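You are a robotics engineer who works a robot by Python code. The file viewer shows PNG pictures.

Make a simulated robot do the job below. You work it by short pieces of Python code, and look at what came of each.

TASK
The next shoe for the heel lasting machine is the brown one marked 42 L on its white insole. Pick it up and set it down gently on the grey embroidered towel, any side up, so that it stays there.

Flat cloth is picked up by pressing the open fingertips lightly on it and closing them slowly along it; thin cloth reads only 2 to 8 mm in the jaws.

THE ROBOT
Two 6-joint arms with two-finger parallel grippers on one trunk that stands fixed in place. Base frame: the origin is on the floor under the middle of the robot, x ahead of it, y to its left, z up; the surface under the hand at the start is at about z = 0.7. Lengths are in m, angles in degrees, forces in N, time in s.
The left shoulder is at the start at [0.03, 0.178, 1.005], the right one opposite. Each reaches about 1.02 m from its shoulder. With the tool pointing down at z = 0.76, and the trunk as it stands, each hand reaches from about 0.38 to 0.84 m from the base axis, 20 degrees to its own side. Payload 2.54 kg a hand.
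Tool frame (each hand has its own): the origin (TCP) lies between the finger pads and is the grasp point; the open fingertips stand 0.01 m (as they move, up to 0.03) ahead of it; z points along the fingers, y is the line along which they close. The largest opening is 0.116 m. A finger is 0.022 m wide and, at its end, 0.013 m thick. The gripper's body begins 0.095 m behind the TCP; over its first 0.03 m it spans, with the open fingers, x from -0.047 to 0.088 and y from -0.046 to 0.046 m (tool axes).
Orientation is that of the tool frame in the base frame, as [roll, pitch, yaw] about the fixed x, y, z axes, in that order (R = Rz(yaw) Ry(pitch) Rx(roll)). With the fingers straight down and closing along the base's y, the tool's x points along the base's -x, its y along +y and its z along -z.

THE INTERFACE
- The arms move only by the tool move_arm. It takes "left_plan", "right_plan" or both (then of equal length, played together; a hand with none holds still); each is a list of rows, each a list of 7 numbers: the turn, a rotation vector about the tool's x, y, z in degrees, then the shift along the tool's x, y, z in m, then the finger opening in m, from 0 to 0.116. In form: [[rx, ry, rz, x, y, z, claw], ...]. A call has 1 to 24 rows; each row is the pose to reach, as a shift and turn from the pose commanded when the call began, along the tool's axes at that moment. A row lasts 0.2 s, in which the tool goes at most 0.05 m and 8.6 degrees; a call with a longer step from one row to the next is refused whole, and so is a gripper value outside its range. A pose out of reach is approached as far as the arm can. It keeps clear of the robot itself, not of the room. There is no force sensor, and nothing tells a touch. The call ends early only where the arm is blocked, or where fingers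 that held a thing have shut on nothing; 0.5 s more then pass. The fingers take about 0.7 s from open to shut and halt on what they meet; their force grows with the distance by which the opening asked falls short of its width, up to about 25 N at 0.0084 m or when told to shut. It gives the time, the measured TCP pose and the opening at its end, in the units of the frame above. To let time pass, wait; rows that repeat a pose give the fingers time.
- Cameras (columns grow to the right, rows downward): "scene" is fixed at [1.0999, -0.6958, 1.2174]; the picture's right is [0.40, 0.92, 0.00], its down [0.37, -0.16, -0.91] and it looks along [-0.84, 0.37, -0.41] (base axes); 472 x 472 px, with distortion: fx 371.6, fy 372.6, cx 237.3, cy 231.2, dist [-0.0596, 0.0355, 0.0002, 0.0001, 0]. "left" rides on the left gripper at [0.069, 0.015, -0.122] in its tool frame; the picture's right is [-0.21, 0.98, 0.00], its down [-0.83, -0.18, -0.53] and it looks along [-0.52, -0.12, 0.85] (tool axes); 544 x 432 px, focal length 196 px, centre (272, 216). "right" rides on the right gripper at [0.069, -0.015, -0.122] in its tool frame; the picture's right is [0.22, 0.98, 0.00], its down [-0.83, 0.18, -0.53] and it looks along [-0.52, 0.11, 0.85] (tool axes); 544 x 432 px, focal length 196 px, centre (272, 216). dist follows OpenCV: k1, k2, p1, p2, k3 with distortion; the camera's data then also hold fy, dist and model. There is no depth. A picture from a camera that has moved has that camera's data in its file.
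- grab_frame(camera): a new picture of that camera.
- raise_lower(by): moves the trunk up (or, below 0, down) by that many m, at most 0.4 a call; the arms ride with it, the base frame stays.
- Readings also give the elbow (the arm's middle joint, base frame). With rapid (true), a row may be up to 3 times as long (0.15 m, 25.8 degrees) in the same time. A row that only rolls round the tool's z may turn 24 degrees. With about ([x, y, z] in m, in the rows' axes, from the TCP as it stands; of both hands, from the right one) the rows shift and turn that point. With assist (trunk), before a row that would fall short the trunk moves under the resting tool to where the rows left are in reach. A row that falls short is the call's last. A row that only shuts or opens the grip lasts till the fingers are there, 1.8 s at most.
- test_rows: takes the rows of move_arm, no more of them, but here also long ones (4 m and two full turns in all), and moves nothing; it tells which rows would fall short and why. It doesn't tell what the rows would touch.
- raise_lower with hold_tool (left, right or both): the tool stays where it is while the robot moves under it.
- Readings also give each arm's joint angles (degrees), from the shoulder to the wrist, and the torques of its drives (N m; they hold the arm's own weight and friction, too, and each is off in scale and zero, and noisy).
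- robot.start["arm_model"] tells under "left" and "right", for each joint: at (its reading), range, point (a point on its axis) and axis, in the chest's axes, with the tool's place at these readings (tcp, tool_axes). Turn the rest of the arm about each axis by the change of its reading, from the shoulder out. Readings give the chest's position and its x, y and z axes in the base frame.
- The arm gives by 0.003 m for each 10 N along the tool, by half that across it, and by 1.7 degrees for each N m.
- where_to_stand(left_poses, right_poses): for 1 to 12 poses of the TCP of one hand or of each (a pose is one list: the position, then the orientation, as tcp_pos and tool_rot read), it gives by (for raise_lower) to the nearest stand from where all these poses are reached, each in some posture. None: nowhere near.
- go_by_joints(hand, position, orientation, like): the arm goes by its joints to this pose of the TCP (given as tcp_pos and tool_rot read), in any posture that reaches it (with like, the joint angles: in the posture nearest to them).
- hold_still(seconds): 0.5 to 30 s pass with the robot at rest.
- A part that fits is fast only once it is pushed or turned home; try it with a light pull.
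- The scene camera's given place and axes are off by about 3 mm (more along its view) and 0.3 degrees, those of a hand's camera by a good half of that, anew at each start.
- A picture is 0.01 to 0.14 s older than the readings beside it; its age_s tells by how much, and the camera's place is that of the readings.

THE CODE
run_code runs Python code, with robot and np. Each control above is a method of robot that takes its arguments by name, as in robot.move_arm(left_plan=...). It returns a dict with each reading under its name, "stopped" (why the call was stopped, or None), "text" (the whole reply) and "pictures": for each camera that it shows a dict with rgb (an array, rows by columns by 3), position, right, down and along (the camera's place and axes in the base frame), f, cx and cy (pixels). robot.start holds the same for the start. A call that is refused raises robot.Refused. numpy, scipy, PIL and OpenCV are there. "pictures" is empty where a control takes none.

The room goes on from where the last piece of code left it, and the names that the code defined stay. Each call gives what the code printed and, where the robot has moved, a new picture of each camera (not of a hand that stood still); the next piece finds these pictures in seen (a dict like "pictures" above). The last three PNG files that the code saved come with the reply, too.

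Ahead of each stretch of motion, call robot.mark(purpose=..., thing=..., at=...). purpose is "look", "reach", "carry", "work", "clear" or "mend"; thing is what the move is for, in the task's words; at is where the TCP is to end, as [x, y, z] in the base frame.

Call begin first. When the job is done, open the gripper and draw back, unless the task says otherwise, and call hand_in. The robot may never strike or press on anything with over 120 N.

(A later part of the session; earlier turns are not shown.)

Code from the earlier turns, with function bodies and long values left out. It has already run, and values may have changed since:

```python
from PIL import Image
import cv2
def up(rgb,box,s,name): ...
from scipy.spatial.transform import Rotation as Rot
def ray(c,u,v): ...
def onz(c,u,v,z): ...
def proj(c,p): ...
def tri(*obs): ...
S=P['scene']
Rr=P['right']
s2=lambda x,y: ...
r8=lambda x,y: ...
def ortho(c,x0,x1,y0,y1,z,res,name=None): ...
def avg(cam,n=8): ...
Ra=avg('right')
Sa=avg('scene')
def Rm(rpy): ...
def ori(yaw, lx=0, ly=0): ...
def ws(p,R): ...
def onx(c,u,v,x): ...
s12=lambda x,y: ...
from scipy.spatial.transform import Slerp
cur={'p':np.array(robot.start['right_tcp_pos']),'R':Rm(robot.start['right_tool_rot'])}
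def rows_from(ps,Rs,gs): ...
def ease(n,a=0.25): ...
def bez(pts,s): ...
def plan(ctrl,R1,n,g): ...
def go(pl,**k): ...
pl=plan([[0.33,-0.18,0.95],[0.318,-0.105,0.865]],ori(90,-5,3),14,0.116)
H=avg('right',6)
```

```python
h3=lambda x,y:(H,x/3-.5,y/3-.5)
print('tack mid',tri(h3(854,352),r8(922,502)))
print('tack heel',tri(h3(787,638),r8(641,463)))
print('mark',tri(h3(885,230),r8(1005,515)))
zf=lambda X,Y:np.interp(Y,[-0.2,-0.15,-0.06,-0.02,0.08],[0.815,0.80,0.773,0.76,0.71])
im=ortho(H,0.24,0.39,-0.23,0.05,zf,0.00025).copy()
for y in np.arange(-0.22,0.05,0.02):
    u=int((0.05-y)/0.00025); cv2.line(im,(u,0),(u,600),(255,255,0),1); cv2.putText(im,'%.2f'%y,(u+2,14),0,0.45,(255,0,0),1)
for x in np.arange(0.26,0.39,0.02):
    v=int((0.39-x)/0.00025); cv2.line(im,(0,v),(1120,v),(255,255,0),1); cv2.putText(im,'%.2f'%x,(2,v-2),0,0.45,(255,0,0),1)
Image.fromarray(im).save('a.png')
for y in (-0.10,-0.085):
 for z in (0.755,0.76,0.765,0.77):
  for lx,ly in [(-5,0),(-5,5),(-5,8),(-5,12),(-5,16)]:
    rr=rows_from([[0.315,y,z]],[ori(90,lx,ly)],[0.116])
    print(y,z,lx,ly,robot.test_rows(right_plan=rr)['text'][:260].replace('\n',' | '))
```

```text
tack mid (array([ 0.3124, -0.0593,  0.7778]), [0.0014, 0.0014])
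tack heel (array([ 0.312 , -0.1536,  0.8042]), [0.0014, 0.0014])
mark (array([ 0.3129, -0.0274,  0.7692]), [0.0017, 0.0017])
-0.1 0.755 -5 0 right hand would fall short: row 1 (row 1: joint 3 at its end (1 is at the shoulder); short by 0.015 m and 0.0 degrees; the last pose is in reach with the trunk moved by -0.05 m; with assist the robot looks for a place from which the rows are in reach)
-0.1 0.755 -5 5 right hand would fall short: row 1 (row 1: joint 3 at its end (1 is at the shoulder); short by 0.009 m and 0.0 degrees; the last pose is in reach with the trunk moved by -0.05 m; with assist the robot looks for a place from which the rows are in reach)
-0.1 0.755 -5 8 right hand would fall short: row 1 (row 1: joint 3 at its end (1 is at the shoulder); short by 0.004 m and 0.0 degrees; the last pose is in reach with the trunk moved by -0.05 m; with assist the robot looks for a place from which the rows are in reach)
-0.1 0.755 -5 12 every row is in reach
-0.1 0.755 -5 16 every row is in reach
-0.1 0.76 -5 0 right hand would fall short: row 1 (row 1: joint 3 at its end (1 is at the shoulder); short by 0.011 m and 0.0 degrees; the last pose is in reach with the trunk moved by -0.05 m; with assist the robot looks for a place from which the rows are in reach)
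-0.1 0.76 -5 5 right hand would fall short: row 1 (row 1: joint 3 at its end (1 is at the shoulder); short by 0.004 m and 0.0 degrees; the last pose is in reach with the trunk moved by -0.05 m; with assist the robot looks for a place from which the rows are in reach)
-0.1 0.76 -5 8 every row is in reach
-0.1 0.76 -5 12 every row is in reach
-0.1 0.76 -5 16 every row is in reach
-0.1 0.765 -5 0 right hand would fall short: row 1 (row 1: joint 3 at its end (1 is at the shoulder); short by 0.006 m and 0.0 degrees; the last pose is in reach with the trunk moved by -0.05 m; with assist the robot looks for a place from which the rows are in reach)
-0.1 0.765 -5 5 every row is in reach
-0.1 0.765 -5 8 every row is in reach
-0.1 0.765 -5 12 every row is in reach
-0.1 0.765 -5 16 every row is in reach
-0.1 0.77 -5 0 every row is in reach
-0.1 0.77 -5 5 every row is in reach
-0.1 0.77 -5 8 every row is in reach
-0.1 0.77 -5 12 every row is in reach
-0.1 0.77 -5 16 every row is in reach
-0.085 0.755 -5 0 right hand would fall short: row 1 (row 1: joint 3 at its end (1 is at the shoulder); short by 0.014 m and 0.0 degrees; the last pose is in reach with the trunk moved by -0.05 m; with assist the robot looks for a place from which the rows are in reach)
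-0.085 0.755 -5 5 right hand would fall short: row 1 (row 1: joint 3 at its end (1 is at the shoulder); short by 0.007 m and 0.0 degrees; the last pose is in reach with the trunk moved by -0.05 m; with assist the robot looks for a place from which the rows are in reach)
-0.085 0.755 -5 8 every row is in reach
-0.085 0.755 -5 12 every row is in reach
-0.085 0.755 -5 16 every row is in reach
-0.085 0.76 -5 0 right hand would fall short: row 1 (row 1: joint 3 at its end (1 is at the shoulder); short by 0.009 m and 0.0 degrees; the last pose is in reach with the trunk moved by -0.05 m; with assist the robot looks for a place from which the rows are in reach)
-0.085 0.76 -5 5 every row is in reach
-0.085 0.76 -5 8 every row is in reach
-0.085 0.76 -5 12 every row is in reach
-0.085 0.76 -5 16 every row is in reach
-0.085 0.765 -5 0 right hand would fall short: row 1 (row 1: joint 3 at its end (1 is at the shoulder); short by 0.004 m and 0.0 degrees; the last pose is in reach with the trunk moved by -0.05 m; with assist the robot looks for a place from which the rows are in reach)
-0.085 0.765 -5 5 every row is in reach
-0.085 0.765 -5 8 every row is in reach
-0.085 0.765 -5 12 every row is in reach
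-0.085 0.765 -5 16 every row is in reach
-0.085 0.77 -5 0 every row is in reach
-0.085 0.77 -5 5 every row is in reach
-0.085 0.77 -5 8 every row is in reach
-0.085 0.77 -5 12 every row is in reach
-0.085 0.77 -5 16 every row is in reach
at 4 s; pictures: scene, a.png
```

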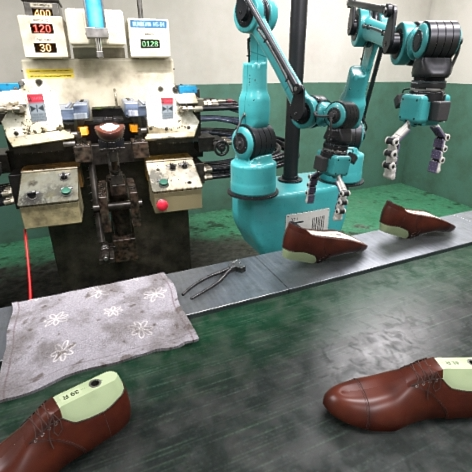

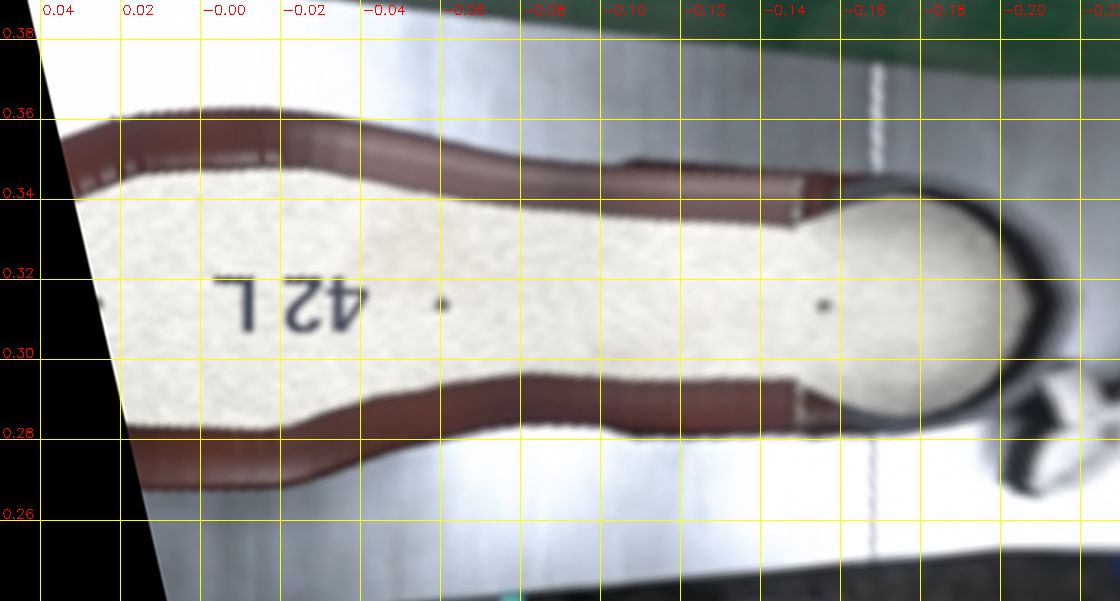

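```python
G=[0.315,-0.089,0.768]; RG=ori(90,-5,1.5)
pl=plan([[0.316,-0.089,0.83],G],RG,6,0.116)
rows=pl[0]+[pl[0][-1][:6]+[g] for g in (0.09,0.074,0.045)]
t=robot.test_rows(right_plan=rows)['text'];print(t)
if 'every row' in t:
    robot.mark(purpose='reach',thing='brown shoe marked 42 L',at=G)
    r=go((rows,pl[1],pl[2]))
    G1=avg('right',3);S1=avg('scene',4)
    up(G1['rgb'],(0,0,544,432),2,'a.png'); up(S1['rgb'],(260,170,400,290),8,'b.png')
```

```text
max step 0.0211 0.32
every row is in reach
clock: 7.1
left_tcp_pos: [0.5492, -0.0561, 1.0211]
left_tool_rot: [-180.0, 0.0, 180.0]
left_finger_gap: 0.1161
left_joint angles: [-24.5, 24.6, 0.0, 100.4, -0.1, 89.9, 24.5]
left_joint torques: [-2.77, -21.15, 0.65, -10.68, -0.13, 0.01, 0.25]
left_elbow: [0.1649, 0.1154, 1.3261]
right_tcp_pos: [0.3129, -0.0878, 0.769]
right_tool_rot: [-178.5, 5.2, 90.4]
right_finger_gap: 0.0749
right_joint angles: [-21.2, 22.2, 0.0, 166.6, -4.3, 93.2, 110.9]
right_joint torques: [-0.43, -11.92, 0.12, -4.19, 0.02, -0.01, -0.07]
right_elbow: [0.1564, -0.1275, 1.3355]
right joints allow a turn about the tool's z of: [60.0, -280.0]
trunk travel left (down, up): [-0.053, 0.487]
chest position: [0.0029, -0.0, 1.0041]
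chest axes: [[1.0, 0.0, -0.0024], [0.0, 1.0, 0.0004], [0.0024, -0.0004, 1.0]]
at 7 s; pictures: scene, right, a.png, b.png
```

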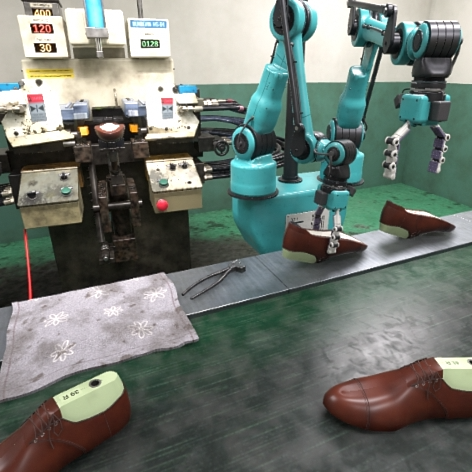

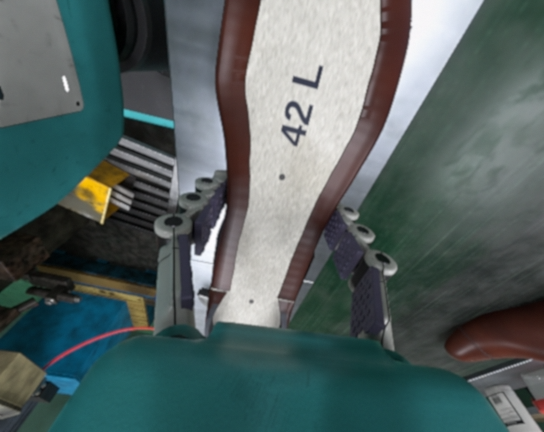

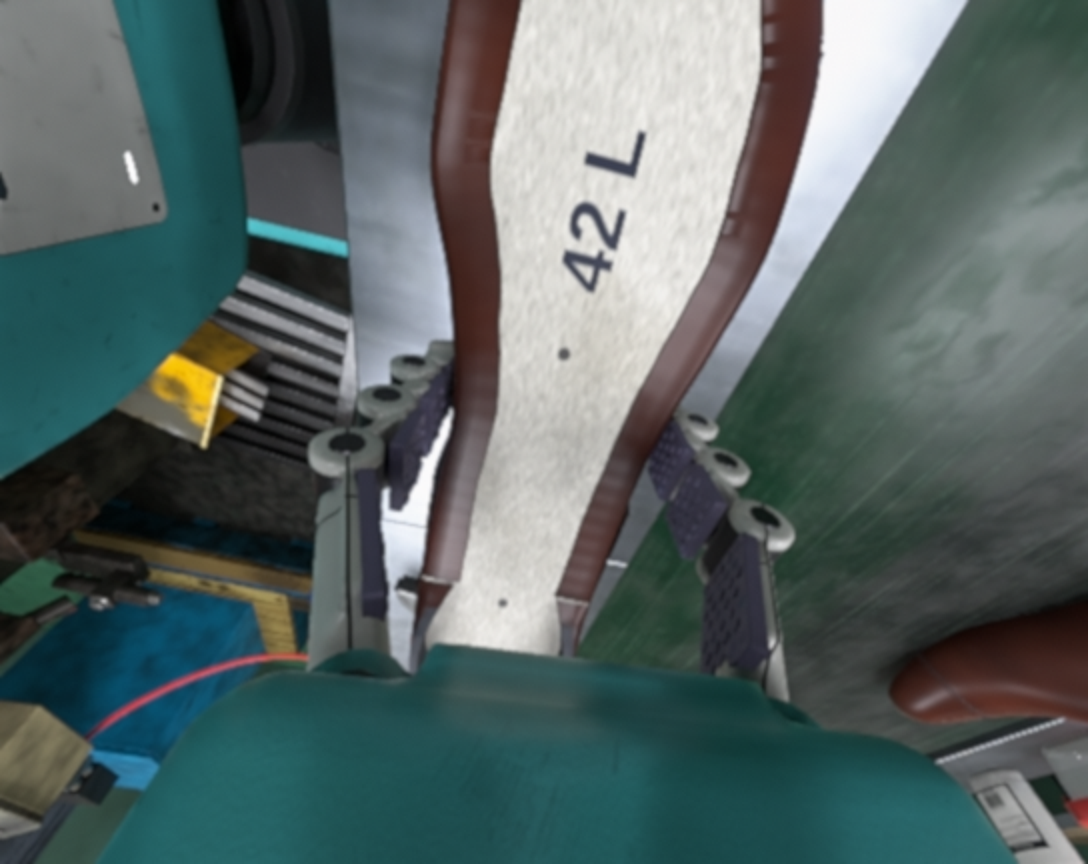

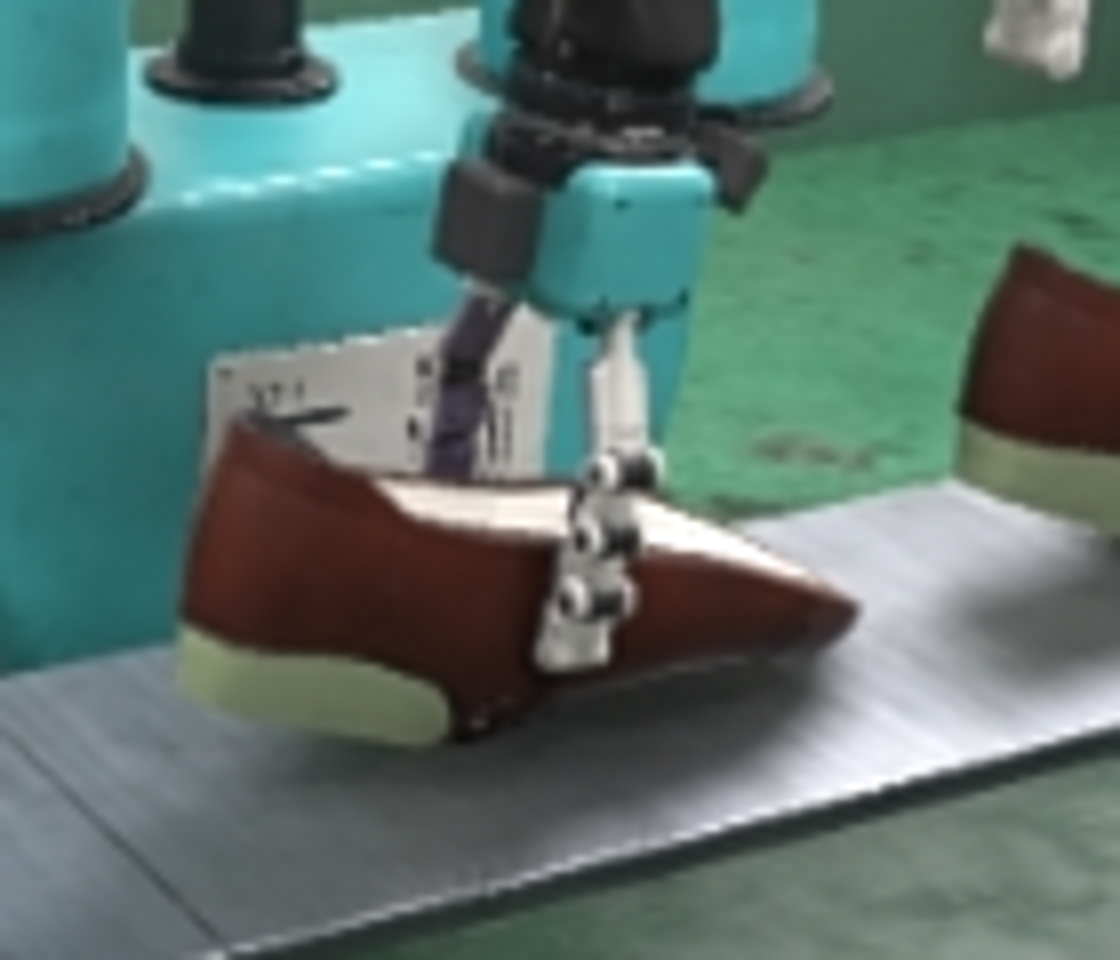

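```python
grasp_read=(np.array(r['right_tcp_pos']),Rm(r['right_tool_rot']))
T=[0.322,-0.115,0.84]
pl=plan([[0.317,-0.089,0.82],T],RG,5,0.045)
t=robot.test_rows(right_plan=pl[0])['text'];print(t)
if 'every row' in t:
    robot.mark(purpose='carry',thing='brown shoe marked 42 L',at=[0.325,-0.733,0.772])
    r=go(pl)
    G2=avg('right',3);S2=avg('scene',4)
    up(G2['rgb'],(0,0,544,432),2,'a.png'); up(S2['rgb'],(250,150,390,280),8,'b.png')
```

```text
max step 0.0203 0.0
every row is in reach
clock: 8.6
left_tcp_pos: [0.5494, -0.0564, 1.021]
left_tool_rot: [-180.0, 0.0, 180.0]
left_finger_gap: 0.1161
left_joint angles: [-24.4, 24.6, 0.0, 100.4, -0.1, 89.9, 24.5]
left_joint torques: [-3.01, -21.28, 0.42, -10.4, -0.22, -0.02, 0.25]
left_elbow: [0.1649, 0.1154, 1.3261]
right_tcp_pos: [0.3211, -0.1144, 0.8404]
right_tool_rot: [-178.4, 5.2, 90.4]
right_finger_gap: 0.0741
right_joint angles: [-16.4, 4.3, 0.0, 146.3, -4.6, 92.9, 106.1]
right_joint torques: [-0.75, -9.64, 0.3, -9.45, -0.23, 0.18, 0.06]
right_elbow: [0.0533, -0.1705, 1.3553]
right joints allow a turn about the tool's z of: [60.0, -270.0]
trunk travel left (down, up): [-0.053, 0.487]
chest position: [0.0031, -0.0003, 1.0041]
chest axes: [[1.0, 0.0, -0.0026], [0.0, 1.0, 0.0007], [0.0026, -0.0007, 1.0]]
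at 9 s; pictures: scene, right, a.png, b.png
```

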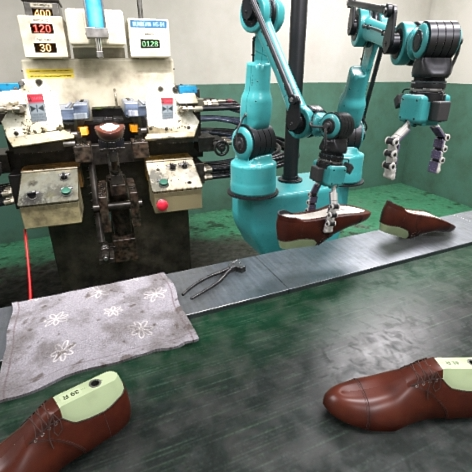

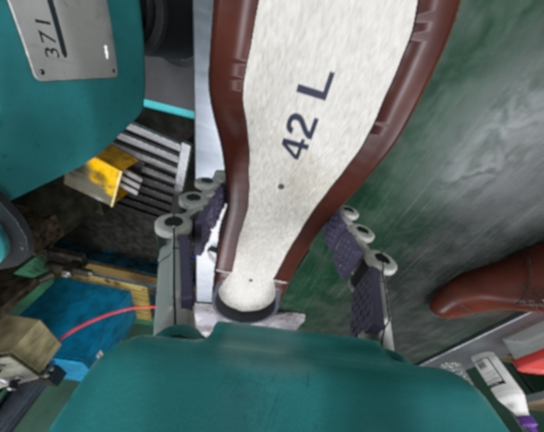

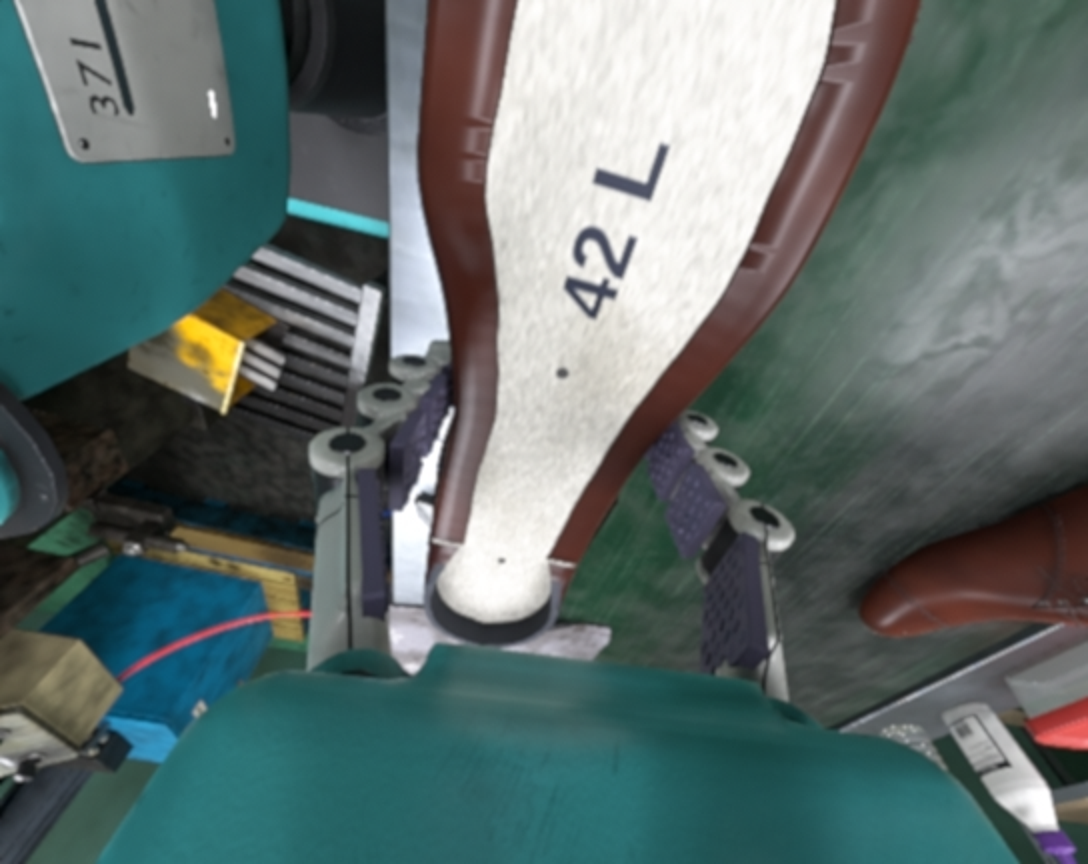

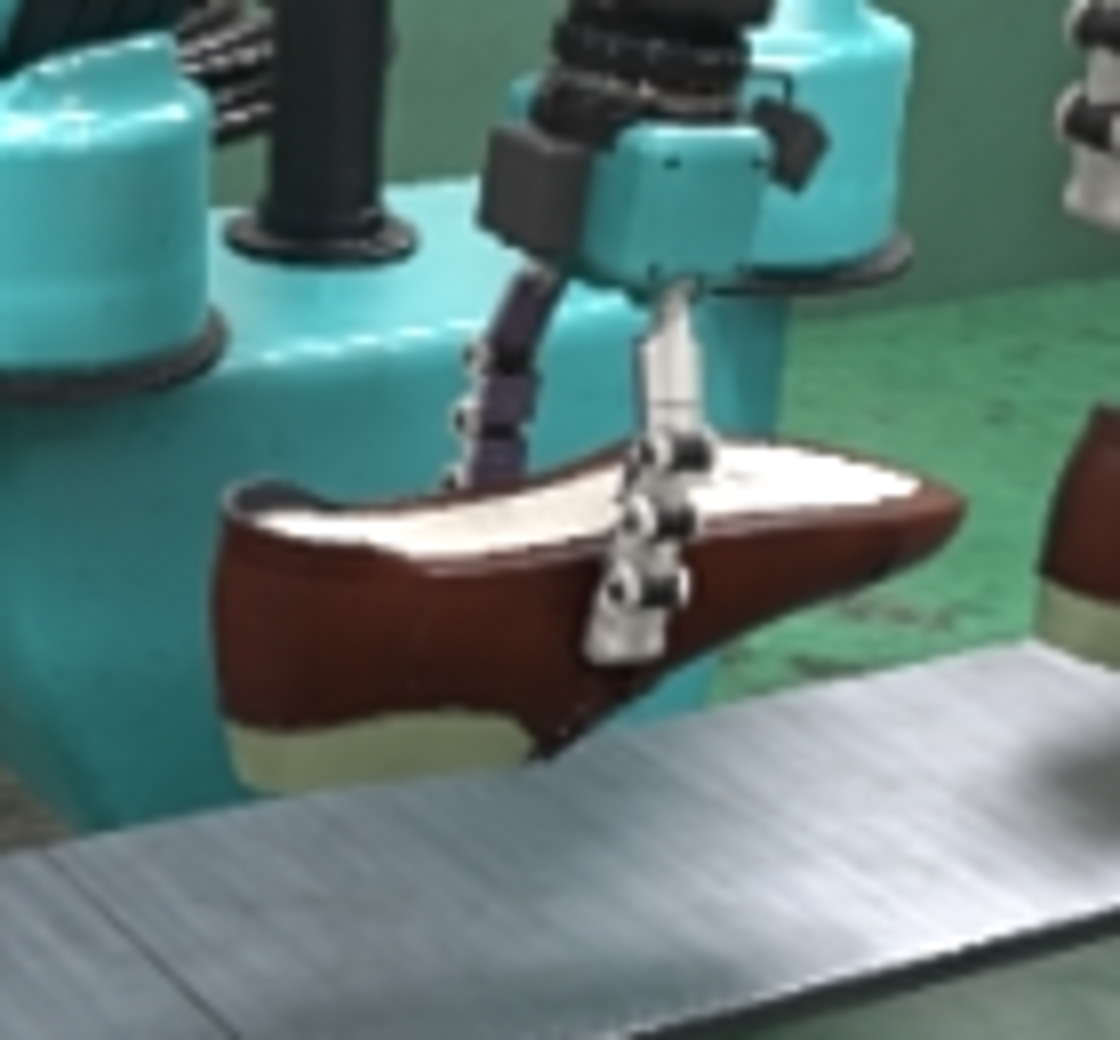

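```python
from scipy.optimize import least_squares
# sole features, shoe at rest
def onsole(c,u,v):
    z=0.78
    for _ in range(20):
        p=onz(c,u,v,z); z=np.interp(p[1],[-0.2,-0.1536,-0.0593,-0.0274,0.0],[0.817,0.8042,0.7778,0.7692,0.7605])
    return p
fH=[(854,352),(787,638),(926,133),(878,286),(710,605),(872,639),(879,152)]
M=np.array([onsole(*h3(*f)) for f in fH]); print(M.round(4))
f1=np.array([(564,354),(502,603),(642,132),(591,291),(423,579),(586,603),(587,158)])/2-.5
f2=np.array([(562,373),(501,561),(665,147),(592,317),(433,540),(574,566),(597,175)])/2-.5
E=np.array([onx(*s12(1170,490),.314),onx(*s12(152,505),.314),onx(*s12(548,692),.325)]);print(E.round(4))
e1=np.array([(861,606),(182,620),(446,741)])/8-.5+[260,170]
e2=np.array([(968,503),(224,718),(535,756)])/8-.5+[250,150]
C0=np.array([0.314,-0.088,0.765])
def fit(Hc,f,Sc,e,t0):
    def res(x):
        R=Rot.from_rotvec(x[:3],degrees=True)
        return np.r_[(proj(Hc,R.apply(M-C0)+x[3:])-f).ravel(),0.7*(proj(Sc,R.apply(E-C0)+x[3:])-e).ravel()]
    s=least_squares(res,np.r_[0,0,0,t0],x_scale=[1,1,1,.002,.002,.002]); x=s.x
    print('rot',x[:3].round(1),'pos',x[3:].round(4),'rms',np.sqrt(np.mean(s.fun**2)).round(2))
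    print('  toe, heel, cone',(Rot.from_rotvec(x[:3],degrees=True).apply(E-C0)+x[3:]).round(4).tolist())
    return x
x1=fit(G1,f1,S1,e1,C0); x2=fit(G2,f2,S2,e2,T)
up(Sa['rgb'],(0,255,230,415),6,'a.png')
up(Ra['rgb'],(0,0,300,230),5,'b.png')
```

```text
[[ 0.3138 -0.0594  0.7778]
 [ 0.3134 -0.1538  0.8043]
 [ 0.3196 -0.0041  0.7618]
 [ 0.3163 -0.0412  0.7729]
 [ 0.2834 -0.148   0.8026]
 [ 0.3442 -0.1471  0.8024]
 [ 0.308  -0.0109  0.764 ]]
[[ 0.314   0.0938  0.7044]
 [ 0.314  -0.2156  0.7624]
 [ 0.325  -0.1078  0.6953]]
rot [-0.6  0.  -0. ] pos [ 0.3141 -0.0885  0.7643] rms 0.76
  toe, heel, cone [[0.3142, 0.0925, 0.7018], [0.314, -0.2162, 0.7631], [0.3251, -0.1091, 0.6948]]
rot [16.1 -0.2 -1.8] pos [ 0.3207 -0.1132  0.8298] rms 0.75
  toe, heel, cone [[0.3266, 0.0781, 0.8221], [0.3168, -0.2351, 0.7919], [0.3316, -0.1132, 0.7574]]
at 9 s; pictures: a.png, b.png
```

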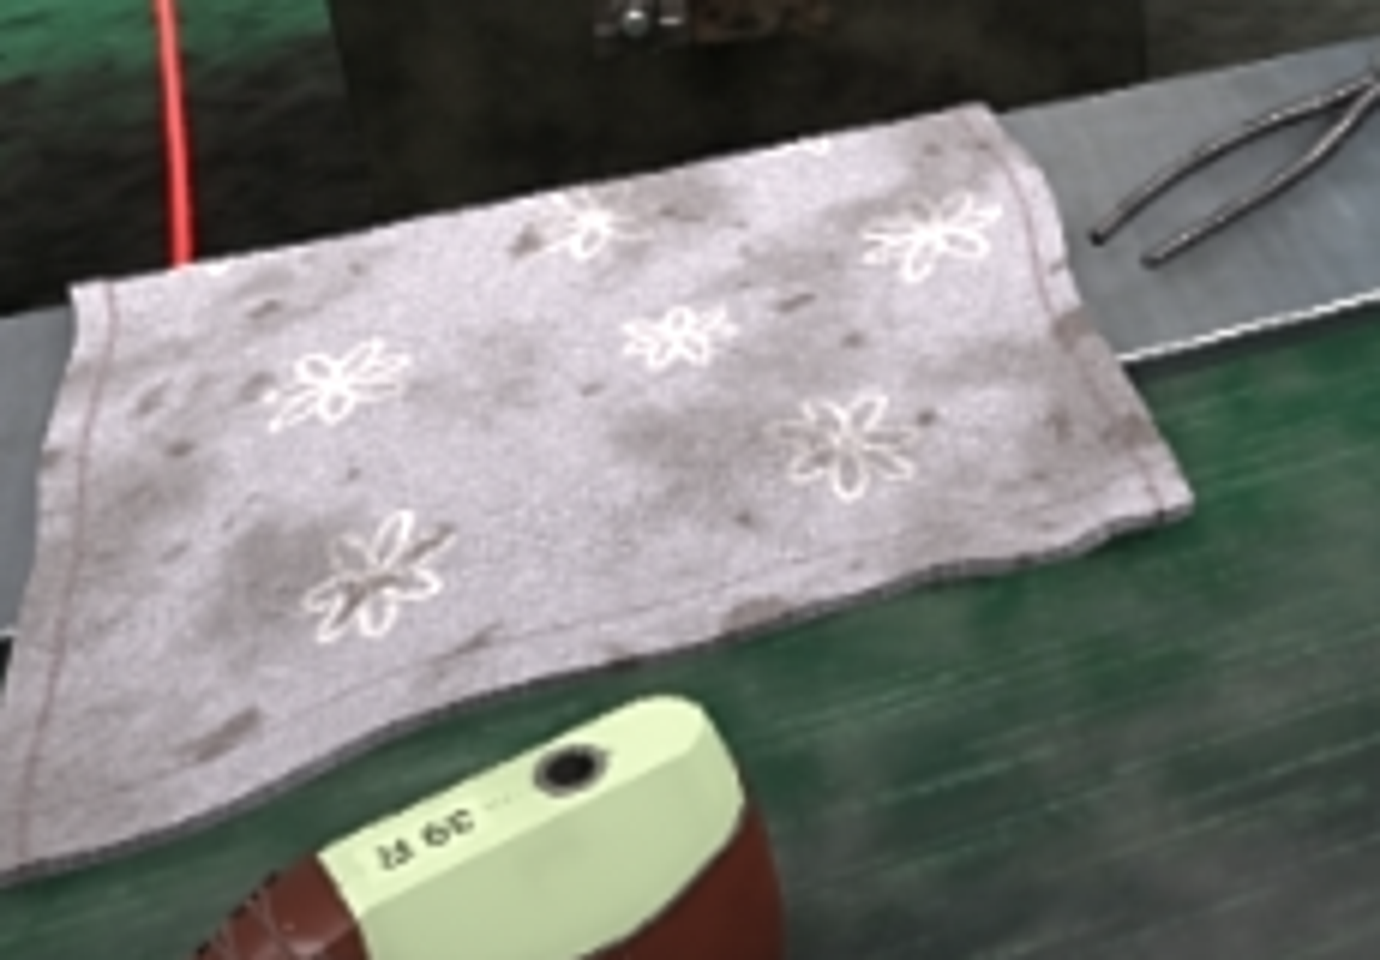

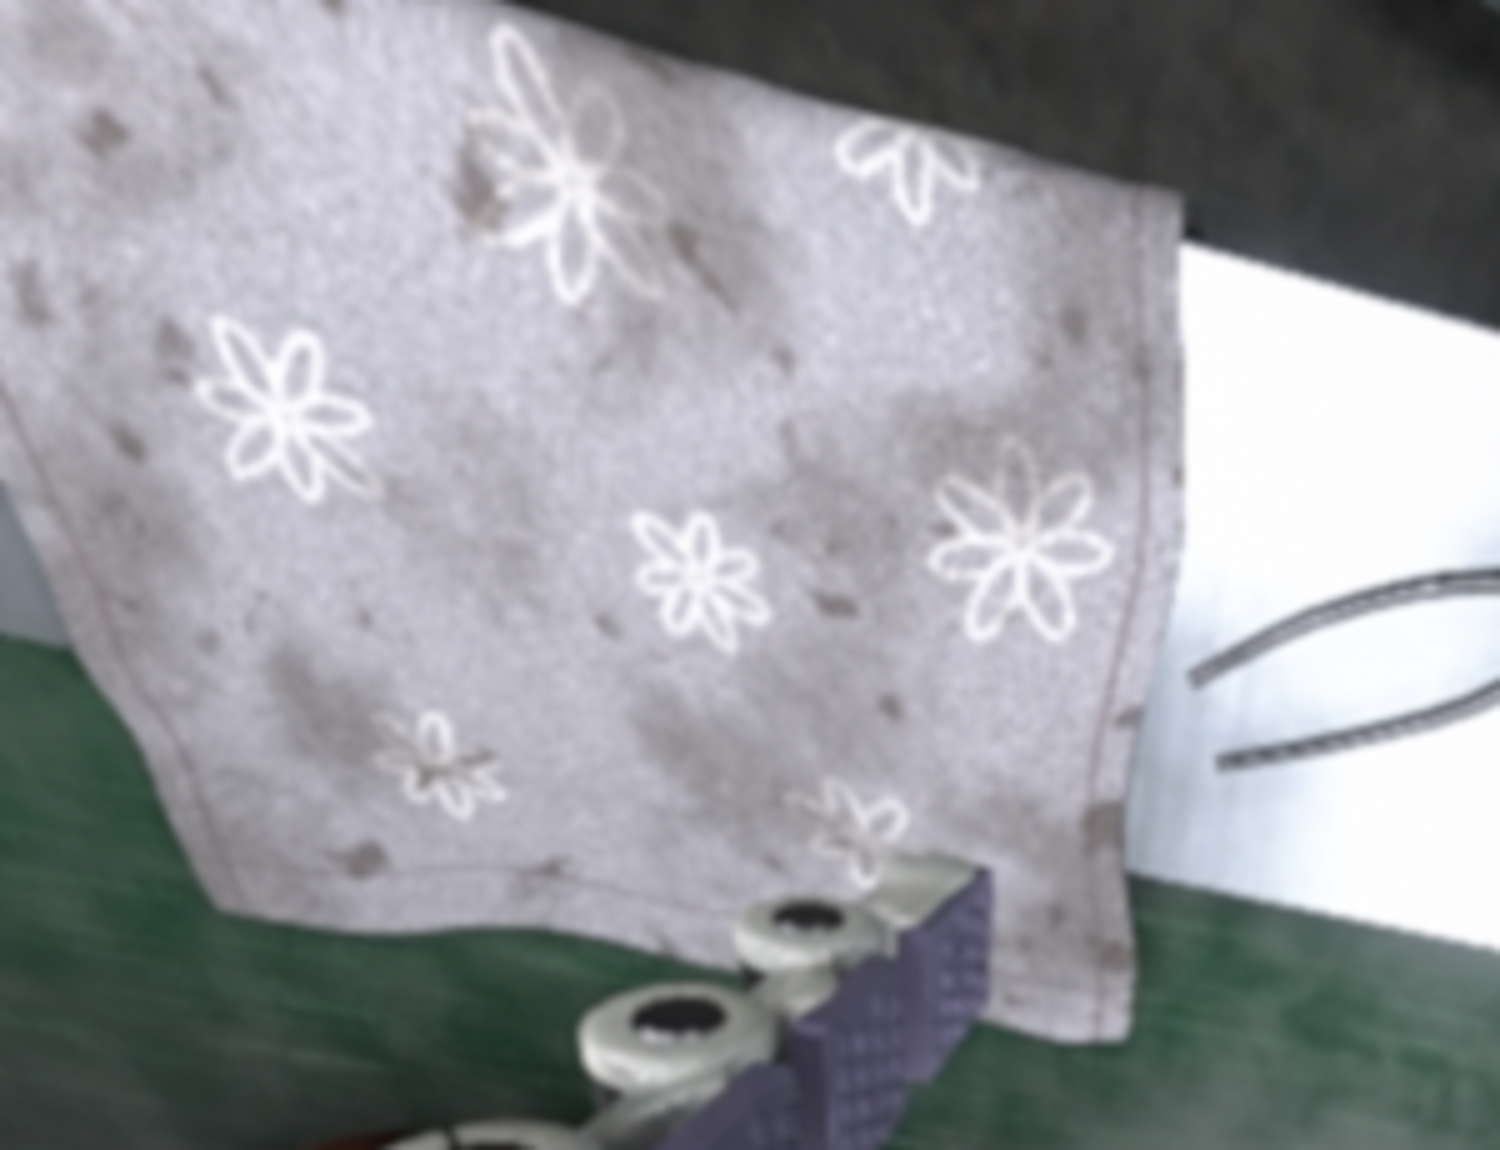

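```python
s6=lambda x,y:(S,x/6-.5,255+y/6-.5); r5=lambda x,y:(Rr,x/5-.5,y/5-.5)
for a,b in [((935,238),(1018,552)),((678,340),(698,580)),((336,386),(283,414)),((590,225),(572,190)),((378,580),(440,768)),((846,446),(858,835)),((795,301),(835,603)),((852,340),(890,706)),((590,388),(606,624)),((180,448),(128,442)),((1118,358),(1129,872)),((998,114),(1183,240))]:
    print(tri(s6(*a),r5(*b)))
print('seam',tri((S,772/3-.5,767/3-.5),(Rr,402.5,96)),tri((S,866/3-.5,868/3-.5),(Rr,351.5,200)))
q=robot.grab_frame(camera='right');print(q['text'])
G3=avg('right',3); print(np.abs(G3['rgb'].astype(float)-G2['rgb'])[50:320,220:400].mean(),np.abs(G3['rgb'].astype(float)-G2['rgb'])[50:320,220:400].max())
RP=ori(90,-21.5,1.5)
T2=[0.325,-0.73,0.815]
pl=plan([[0.335,-0.25,0.865],[0.328,-0.70,0.875],T2],RP,22,0.045)
print(robot.test_rows(right_plan=pl[0]+rows_from([[0.325,-0.73,0.765]],[RP],[0.045]))['text'])
```

```text
(array([ 0.3054, -0.5716,  0.6981]), [0.002, 0.002])
(array([ 0.3376, -0.6788,  0.6996]), [0.0017, 0.0017])
(array([ 0.3162, -0.8016,  0.6995]), [0.0014, 0.0014])
(array([ 0.2387, -0.7025,  0.6982]), [0.0008, 0.0008])
(array([ 0.4284, -0.7886,  0.6936]), [0.001, 0.001])
(array([ 0.4208, -0.6308,  0.6948]), [0.0026, 0.0026])
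(array([ 0.3341, -0.6325,  0.7023]), [0.0012, 0.0012])
(array([ 0.3657, -0.6161,  0.7001]), [0.001, 0.001])
(array([ 0.3585, -0.7122,  0.7012]), [0.0008, 0.0008])
(array([ 0.335 , -0.8533,  0.7001]), [0.0007, 0.0007])
(array([ 0.4123, -0.5245,  0.6962]), [0.0018, 0.0018])
(array([ 0.2121, -0.5246,  0.6961]), [0.0043, 0.0043])
seam (array([ 0.2123, -0.2441,  0.691 ]), [0.0033, 0.0033]) (array([ 0.4126, -0.2501,  0.694 ]), [0.0008, 0.0008])
taken
1.1534567901234567 5.0
max step 0.0363 0.96
every row is in reach
at 9 s; pictures: scene
```

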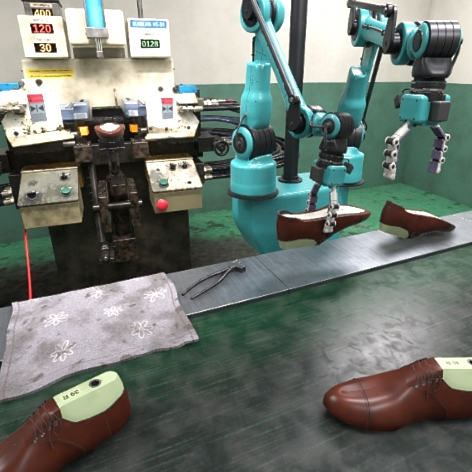

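```python
T2=[0.333,-0.753,0.803]
pl=plan([[0.33,-0.40,0.85],[0.333,-0.74,0.86],T2],RG,22,0.045)
t=robot.test_rows(right_plan=pl[0])['text'];print(t)
if 'every row' in t:
    robot.mark(purpose='carry',thing='brown shoe marked 42 L',at=[0.333,-0.73,0.78])
    r=go(pl)
    G4=avg('right',3);S4=avg('scene',4)
    up(G4['rgb'],(0,0,544,432),2,'a.png'); up(S4['rgb'],(20,220,190,350),8,'b.png')
```

```text
max step 0.0377 0.0
every row is in reach
clock: 14.0
left_tcp_pos: [0.5502, -0.0581, 1.0209]
left_tool_rot: [179.9, 0.0, 180.0]
left_finger_gap: 0.1161
left_joint angles: [-24.3, 24.3, 0.0, 100.4, 0.0, 89.9, 24.3]
left_joint torques: [-2.63, -20.93, 0.54, -10.5, -0.13, -0.01, 0.25]
left_elbow: [0.1635, 0.12, 1.3284]
right_tcp_pos: [0.3336, -0.7527, 0.8054]
right_tool_rot: [-178.4, 5.2, 90.4]
right_finger_gap: 0.0741
right_joint angles: [60.8, 48.0, 0.0, 125.2, -3.9, 86.0, 29.1]
right_joint torques: [-0.5, -28.73, 0.2, -13.23, -0.3, -0.27, -0.02]
right_elbow: [0.1595, -0.4069, 1.2432]
right joints allow a turn about the tool's z of: [140.0, -200.0]
trunk travel left (down, up): [-0.053, 0.487]
chest position: [0.0027, -0.0041, 1.0041]
chest axes: [[1.0, 0.0, -0.0029], [0.0, 1.0, 0.0032], [0.0029, -0.0032, 1.0]]
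at 14 s; pictures: scene, right, a.png, b.png
```

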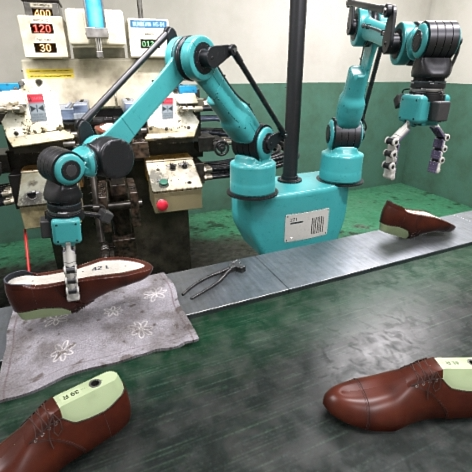

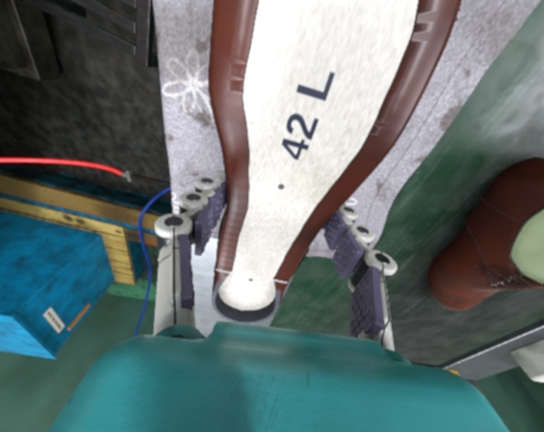

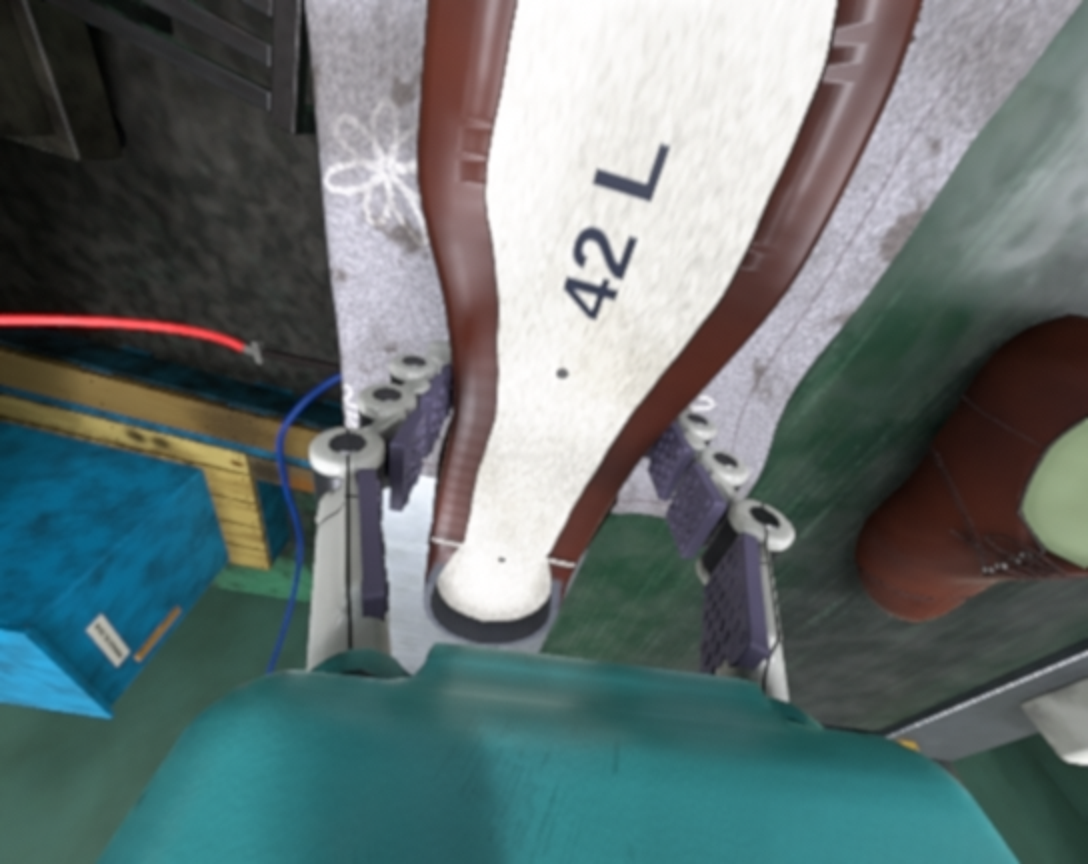

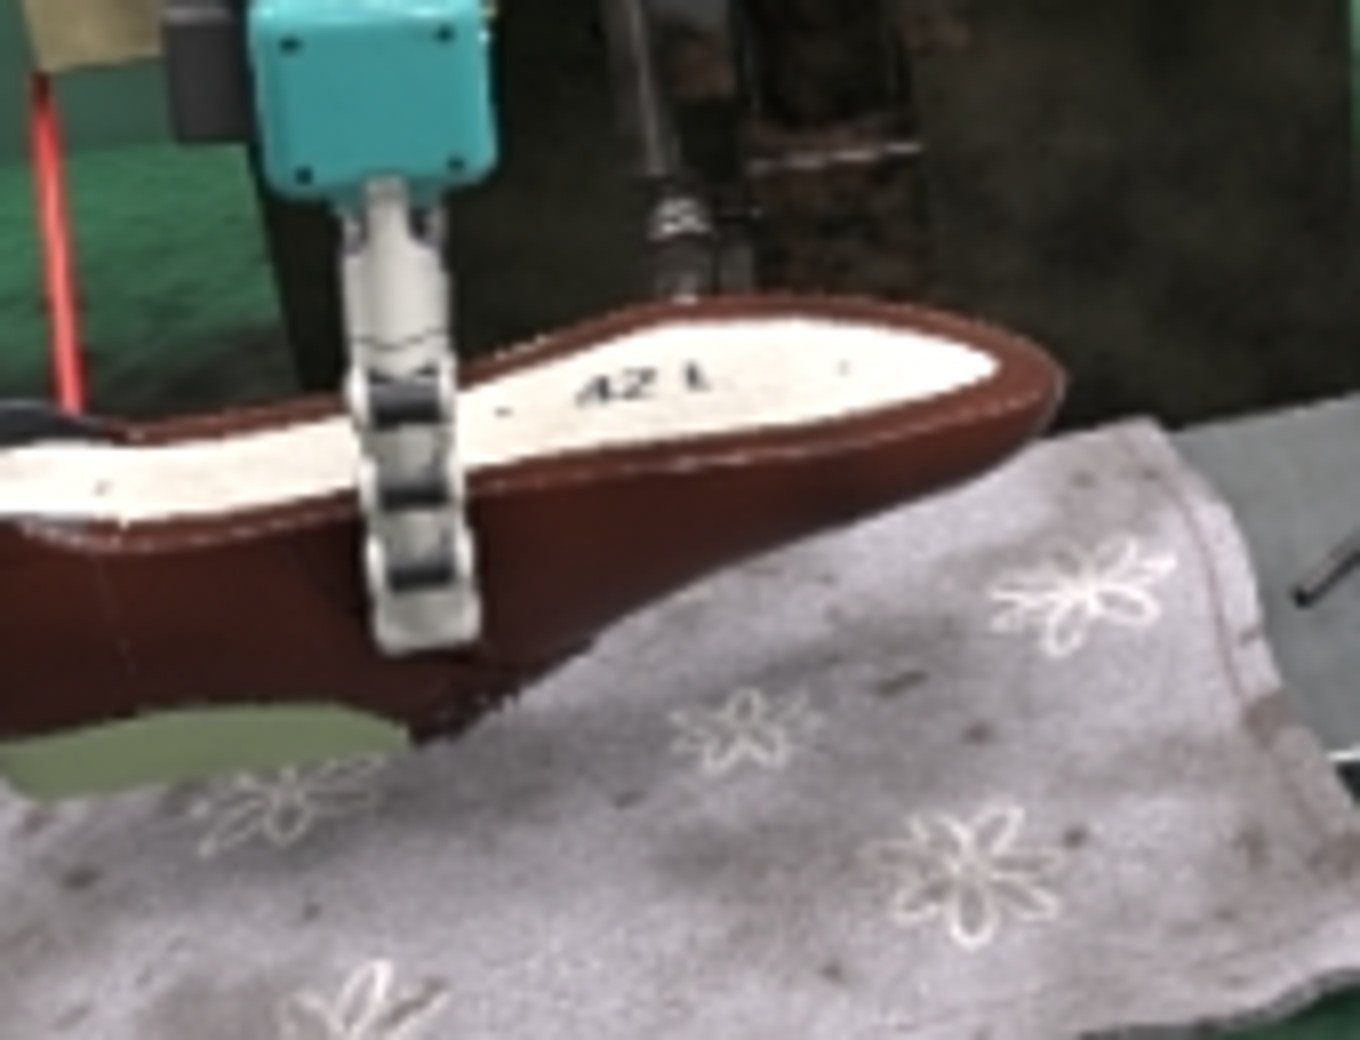

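```python
p_prev,R_prev=np.array([0.3211,-0.1144,0.8404]),Rm([-178.4,5.2,90.4])
p_now,R_now=np.array(r['right_tcp_pos']),Rm(r['right_tool_rot'])
Rs_h=R_prev.inv()*Rot.from_rotvec(x2[:3],degrees=True); ps_h=R_prev.inv().apply(x2[3:]-p_prev)
def shoe(pts,p,R): return R.apply(Rs_h.apply(np.atleast_2d(pts)-C0)+ps_h)+p
print(shoe(E,p_now,R_now).round(4))
s8=lambda x,y:(S4,20+x/8-.5,220+y/8-.5)
print('tacks model',shoe(M[:2],p_now,R_now).round(4))
print('tacks tri',tri(s8(503,411),(G4,*f2[0])),tri(s8(103,487),(G4,*f2[1])))
print('flower',tri(s6(590,225),(G4,385/2-.5,173/2-.5)),tri(r5(572,190),(G4,385/2-.5,173/2-.5)))
print('spot',tri(r5(100,133),(G4,360/2-.5,388/2-.5)), tri(r5(545,870),(G4,760/2-.5,385/2-.5),s6(480,640)))
cone=shoe(E[2],p_now,R_now)[0]; off=cur['p']-p_now
dz=0.6950+0.0050-cone[2]; print(cone,dz,off)
ps=[];Rs=[]
for fz,fa in [(0.2,0),(0.45,0.02),(0.68,0.06),(0.85,0.14),(0.95,0.27),(1,0.43),(1,0.6),(1,0.76),(1,0.88),(1,0.96),(1,1)]:
    Q=Rot.from_euler('x',-16.4*fa,degrees=True)
    ps.append(cone+[0,0,dz*fz]+Q.apply(p_now-cone)+off); Rs.append(Q*cur['R'])
print(np.round(ps,4)); print(shoe(E,ps[-1]-off,Q*R_now).round(4),(Q*R_now*Rs_h).as_rotvec(degrees=True))
rows=rows_from(ps,Rs,[0.045]*len(ps)); print(robot.test_rows(right_plan=rows)['text'])
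```

```text
[[ 0.3391 -0.5602  0.7871]
 [ 0.3293 -0.8734  0.7569]
 [ 0.3441 -0.7515  0.7224]]
tacks model [[ 0.3337 -0.7276  0.8151]
 [ 0.3303 -0.8256  0.8143]]
tacks tri (array([ 0.3341, -0.7258,  0.816 ]), [0.0018, 0.0018]) (array([ 0.3307, -0.8241,  0.8146]), [0.0014, 0.0014])
flower (array([ 0.2404, -0.7038,  0.6991]), [0.002, 0.002]) (array([ 0.2381, -0.7065,  0.6934]), [0.0002, 0.0002])
spot (array([ 0.2521, -0.7818,  0.7589]), [0.0065, 0.0065]) (array([ 0.4685, -0.7626,  0.6927]), [0.0041, 0.0077, 0.0056])
[ 0.34410767 -0.75149558  0.72236849] -0.022368493157976954 [-0.0006 -0.0003 -0.0024]
[[ 0.333  -0.753   0.7985]
 [ 0.333  -0.7525  0.7929]
 [ 0.333  -0.7516  0.7878]
 [ 0.333  -0.7497  0.784 ]
 [ 0.333  -0.7466  0.7816]
 [ 0.333  -0.7428  0.7802]
 [ 0.333  -0.7388  0.7796]
 [ 0.333  -0.7351  0.7789]
 [ 0.333  -0.7323  0.7783]
 [ 0.333  -0.7304  0.7778]
 [ 0.333  -0.7295  0.7776]]
[[ 0.3391 -0.5497  0.7081]
 [ 0.3293 -0.8586  0.7675]
 [ 0.3441 -0.7515  0.7   ]] [-0.26385384 -0.45738017 -1.72847899]
every row is in reach
at 14 s; pictures: scene
```

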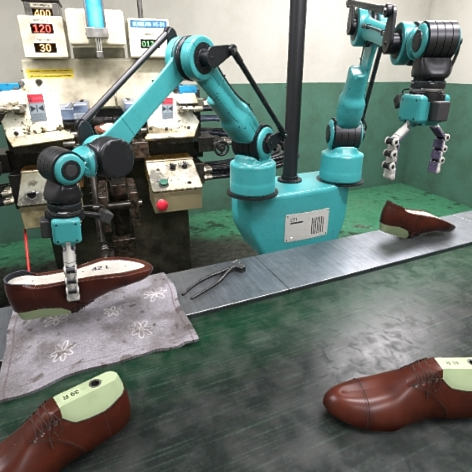

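```python
robot.mark(purpose='carry',thing='brown shoe marked 42 L',at=[float(v) for v in ps[-1]])
r=go((rows,ps[-1],Rs[-1]))
G5=avg('right',3);S5=avg('scene',4)
up(G5['rgb'],(0,0,544,432),2,'a.png'); up(S5['rgb'],(0,220,190,350),8,'b.png')
print(shoe(E,np.array(r['right_tcp_pos']),Rm(r['right_tool_rot'])).round(4))
```

```text
clock: 16.6
left_tcp_pos: [0.5502, -0.0581, 1.0209]
left_tool_rot: [179.9, 0.0, 180.0]
left_finger_gap: 0.1161
left_joint angles: [-24.3, 24.4, 0.0, 100.4, 0.0, 89.9, 24.4]
left_joint torques: [-2.96, -21.04, 0.4, -10.37, -0.11, -0.03, 0.24]
left_elbow: [0.1635, 0.12, 1.3284]
right_tcp_pos: [0.3337, -0.7298, 0.7798]
right_tool_rot: [-178.4, 21.4, 90.2]
right_finger_gap: 0.0741
right_joint angles: [56.3, 43.4, 0.0, 139.9, -13.4, 73.1, 35.8]
right_joint torques: [-0.54, -25.64, 0.39, -10.83, -0.9, -1.22, 0.02]
right_elbow: [0.1666, -0.3814, 1.261]
right joints allow a turn about the tool's z of: [130.0, -200.0]
trunk travel left (down, up): [-0.053, 0.487]
chest position: [0.0027, -0.0038, 1.0041]
chest axes: [[1.0, 0.0, -0.0029], [0.0, 1.0, 0.0029], [0.0029, -0.0029, 1.0]]
[[ 0.3399 -0.55    0.7086]
 [ 0.329  -0.8592  0.7669]
 [ 0.3443 -0.7518  0.6997]]
at 17 s; pictures: scene, right, a.png, b.png
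```

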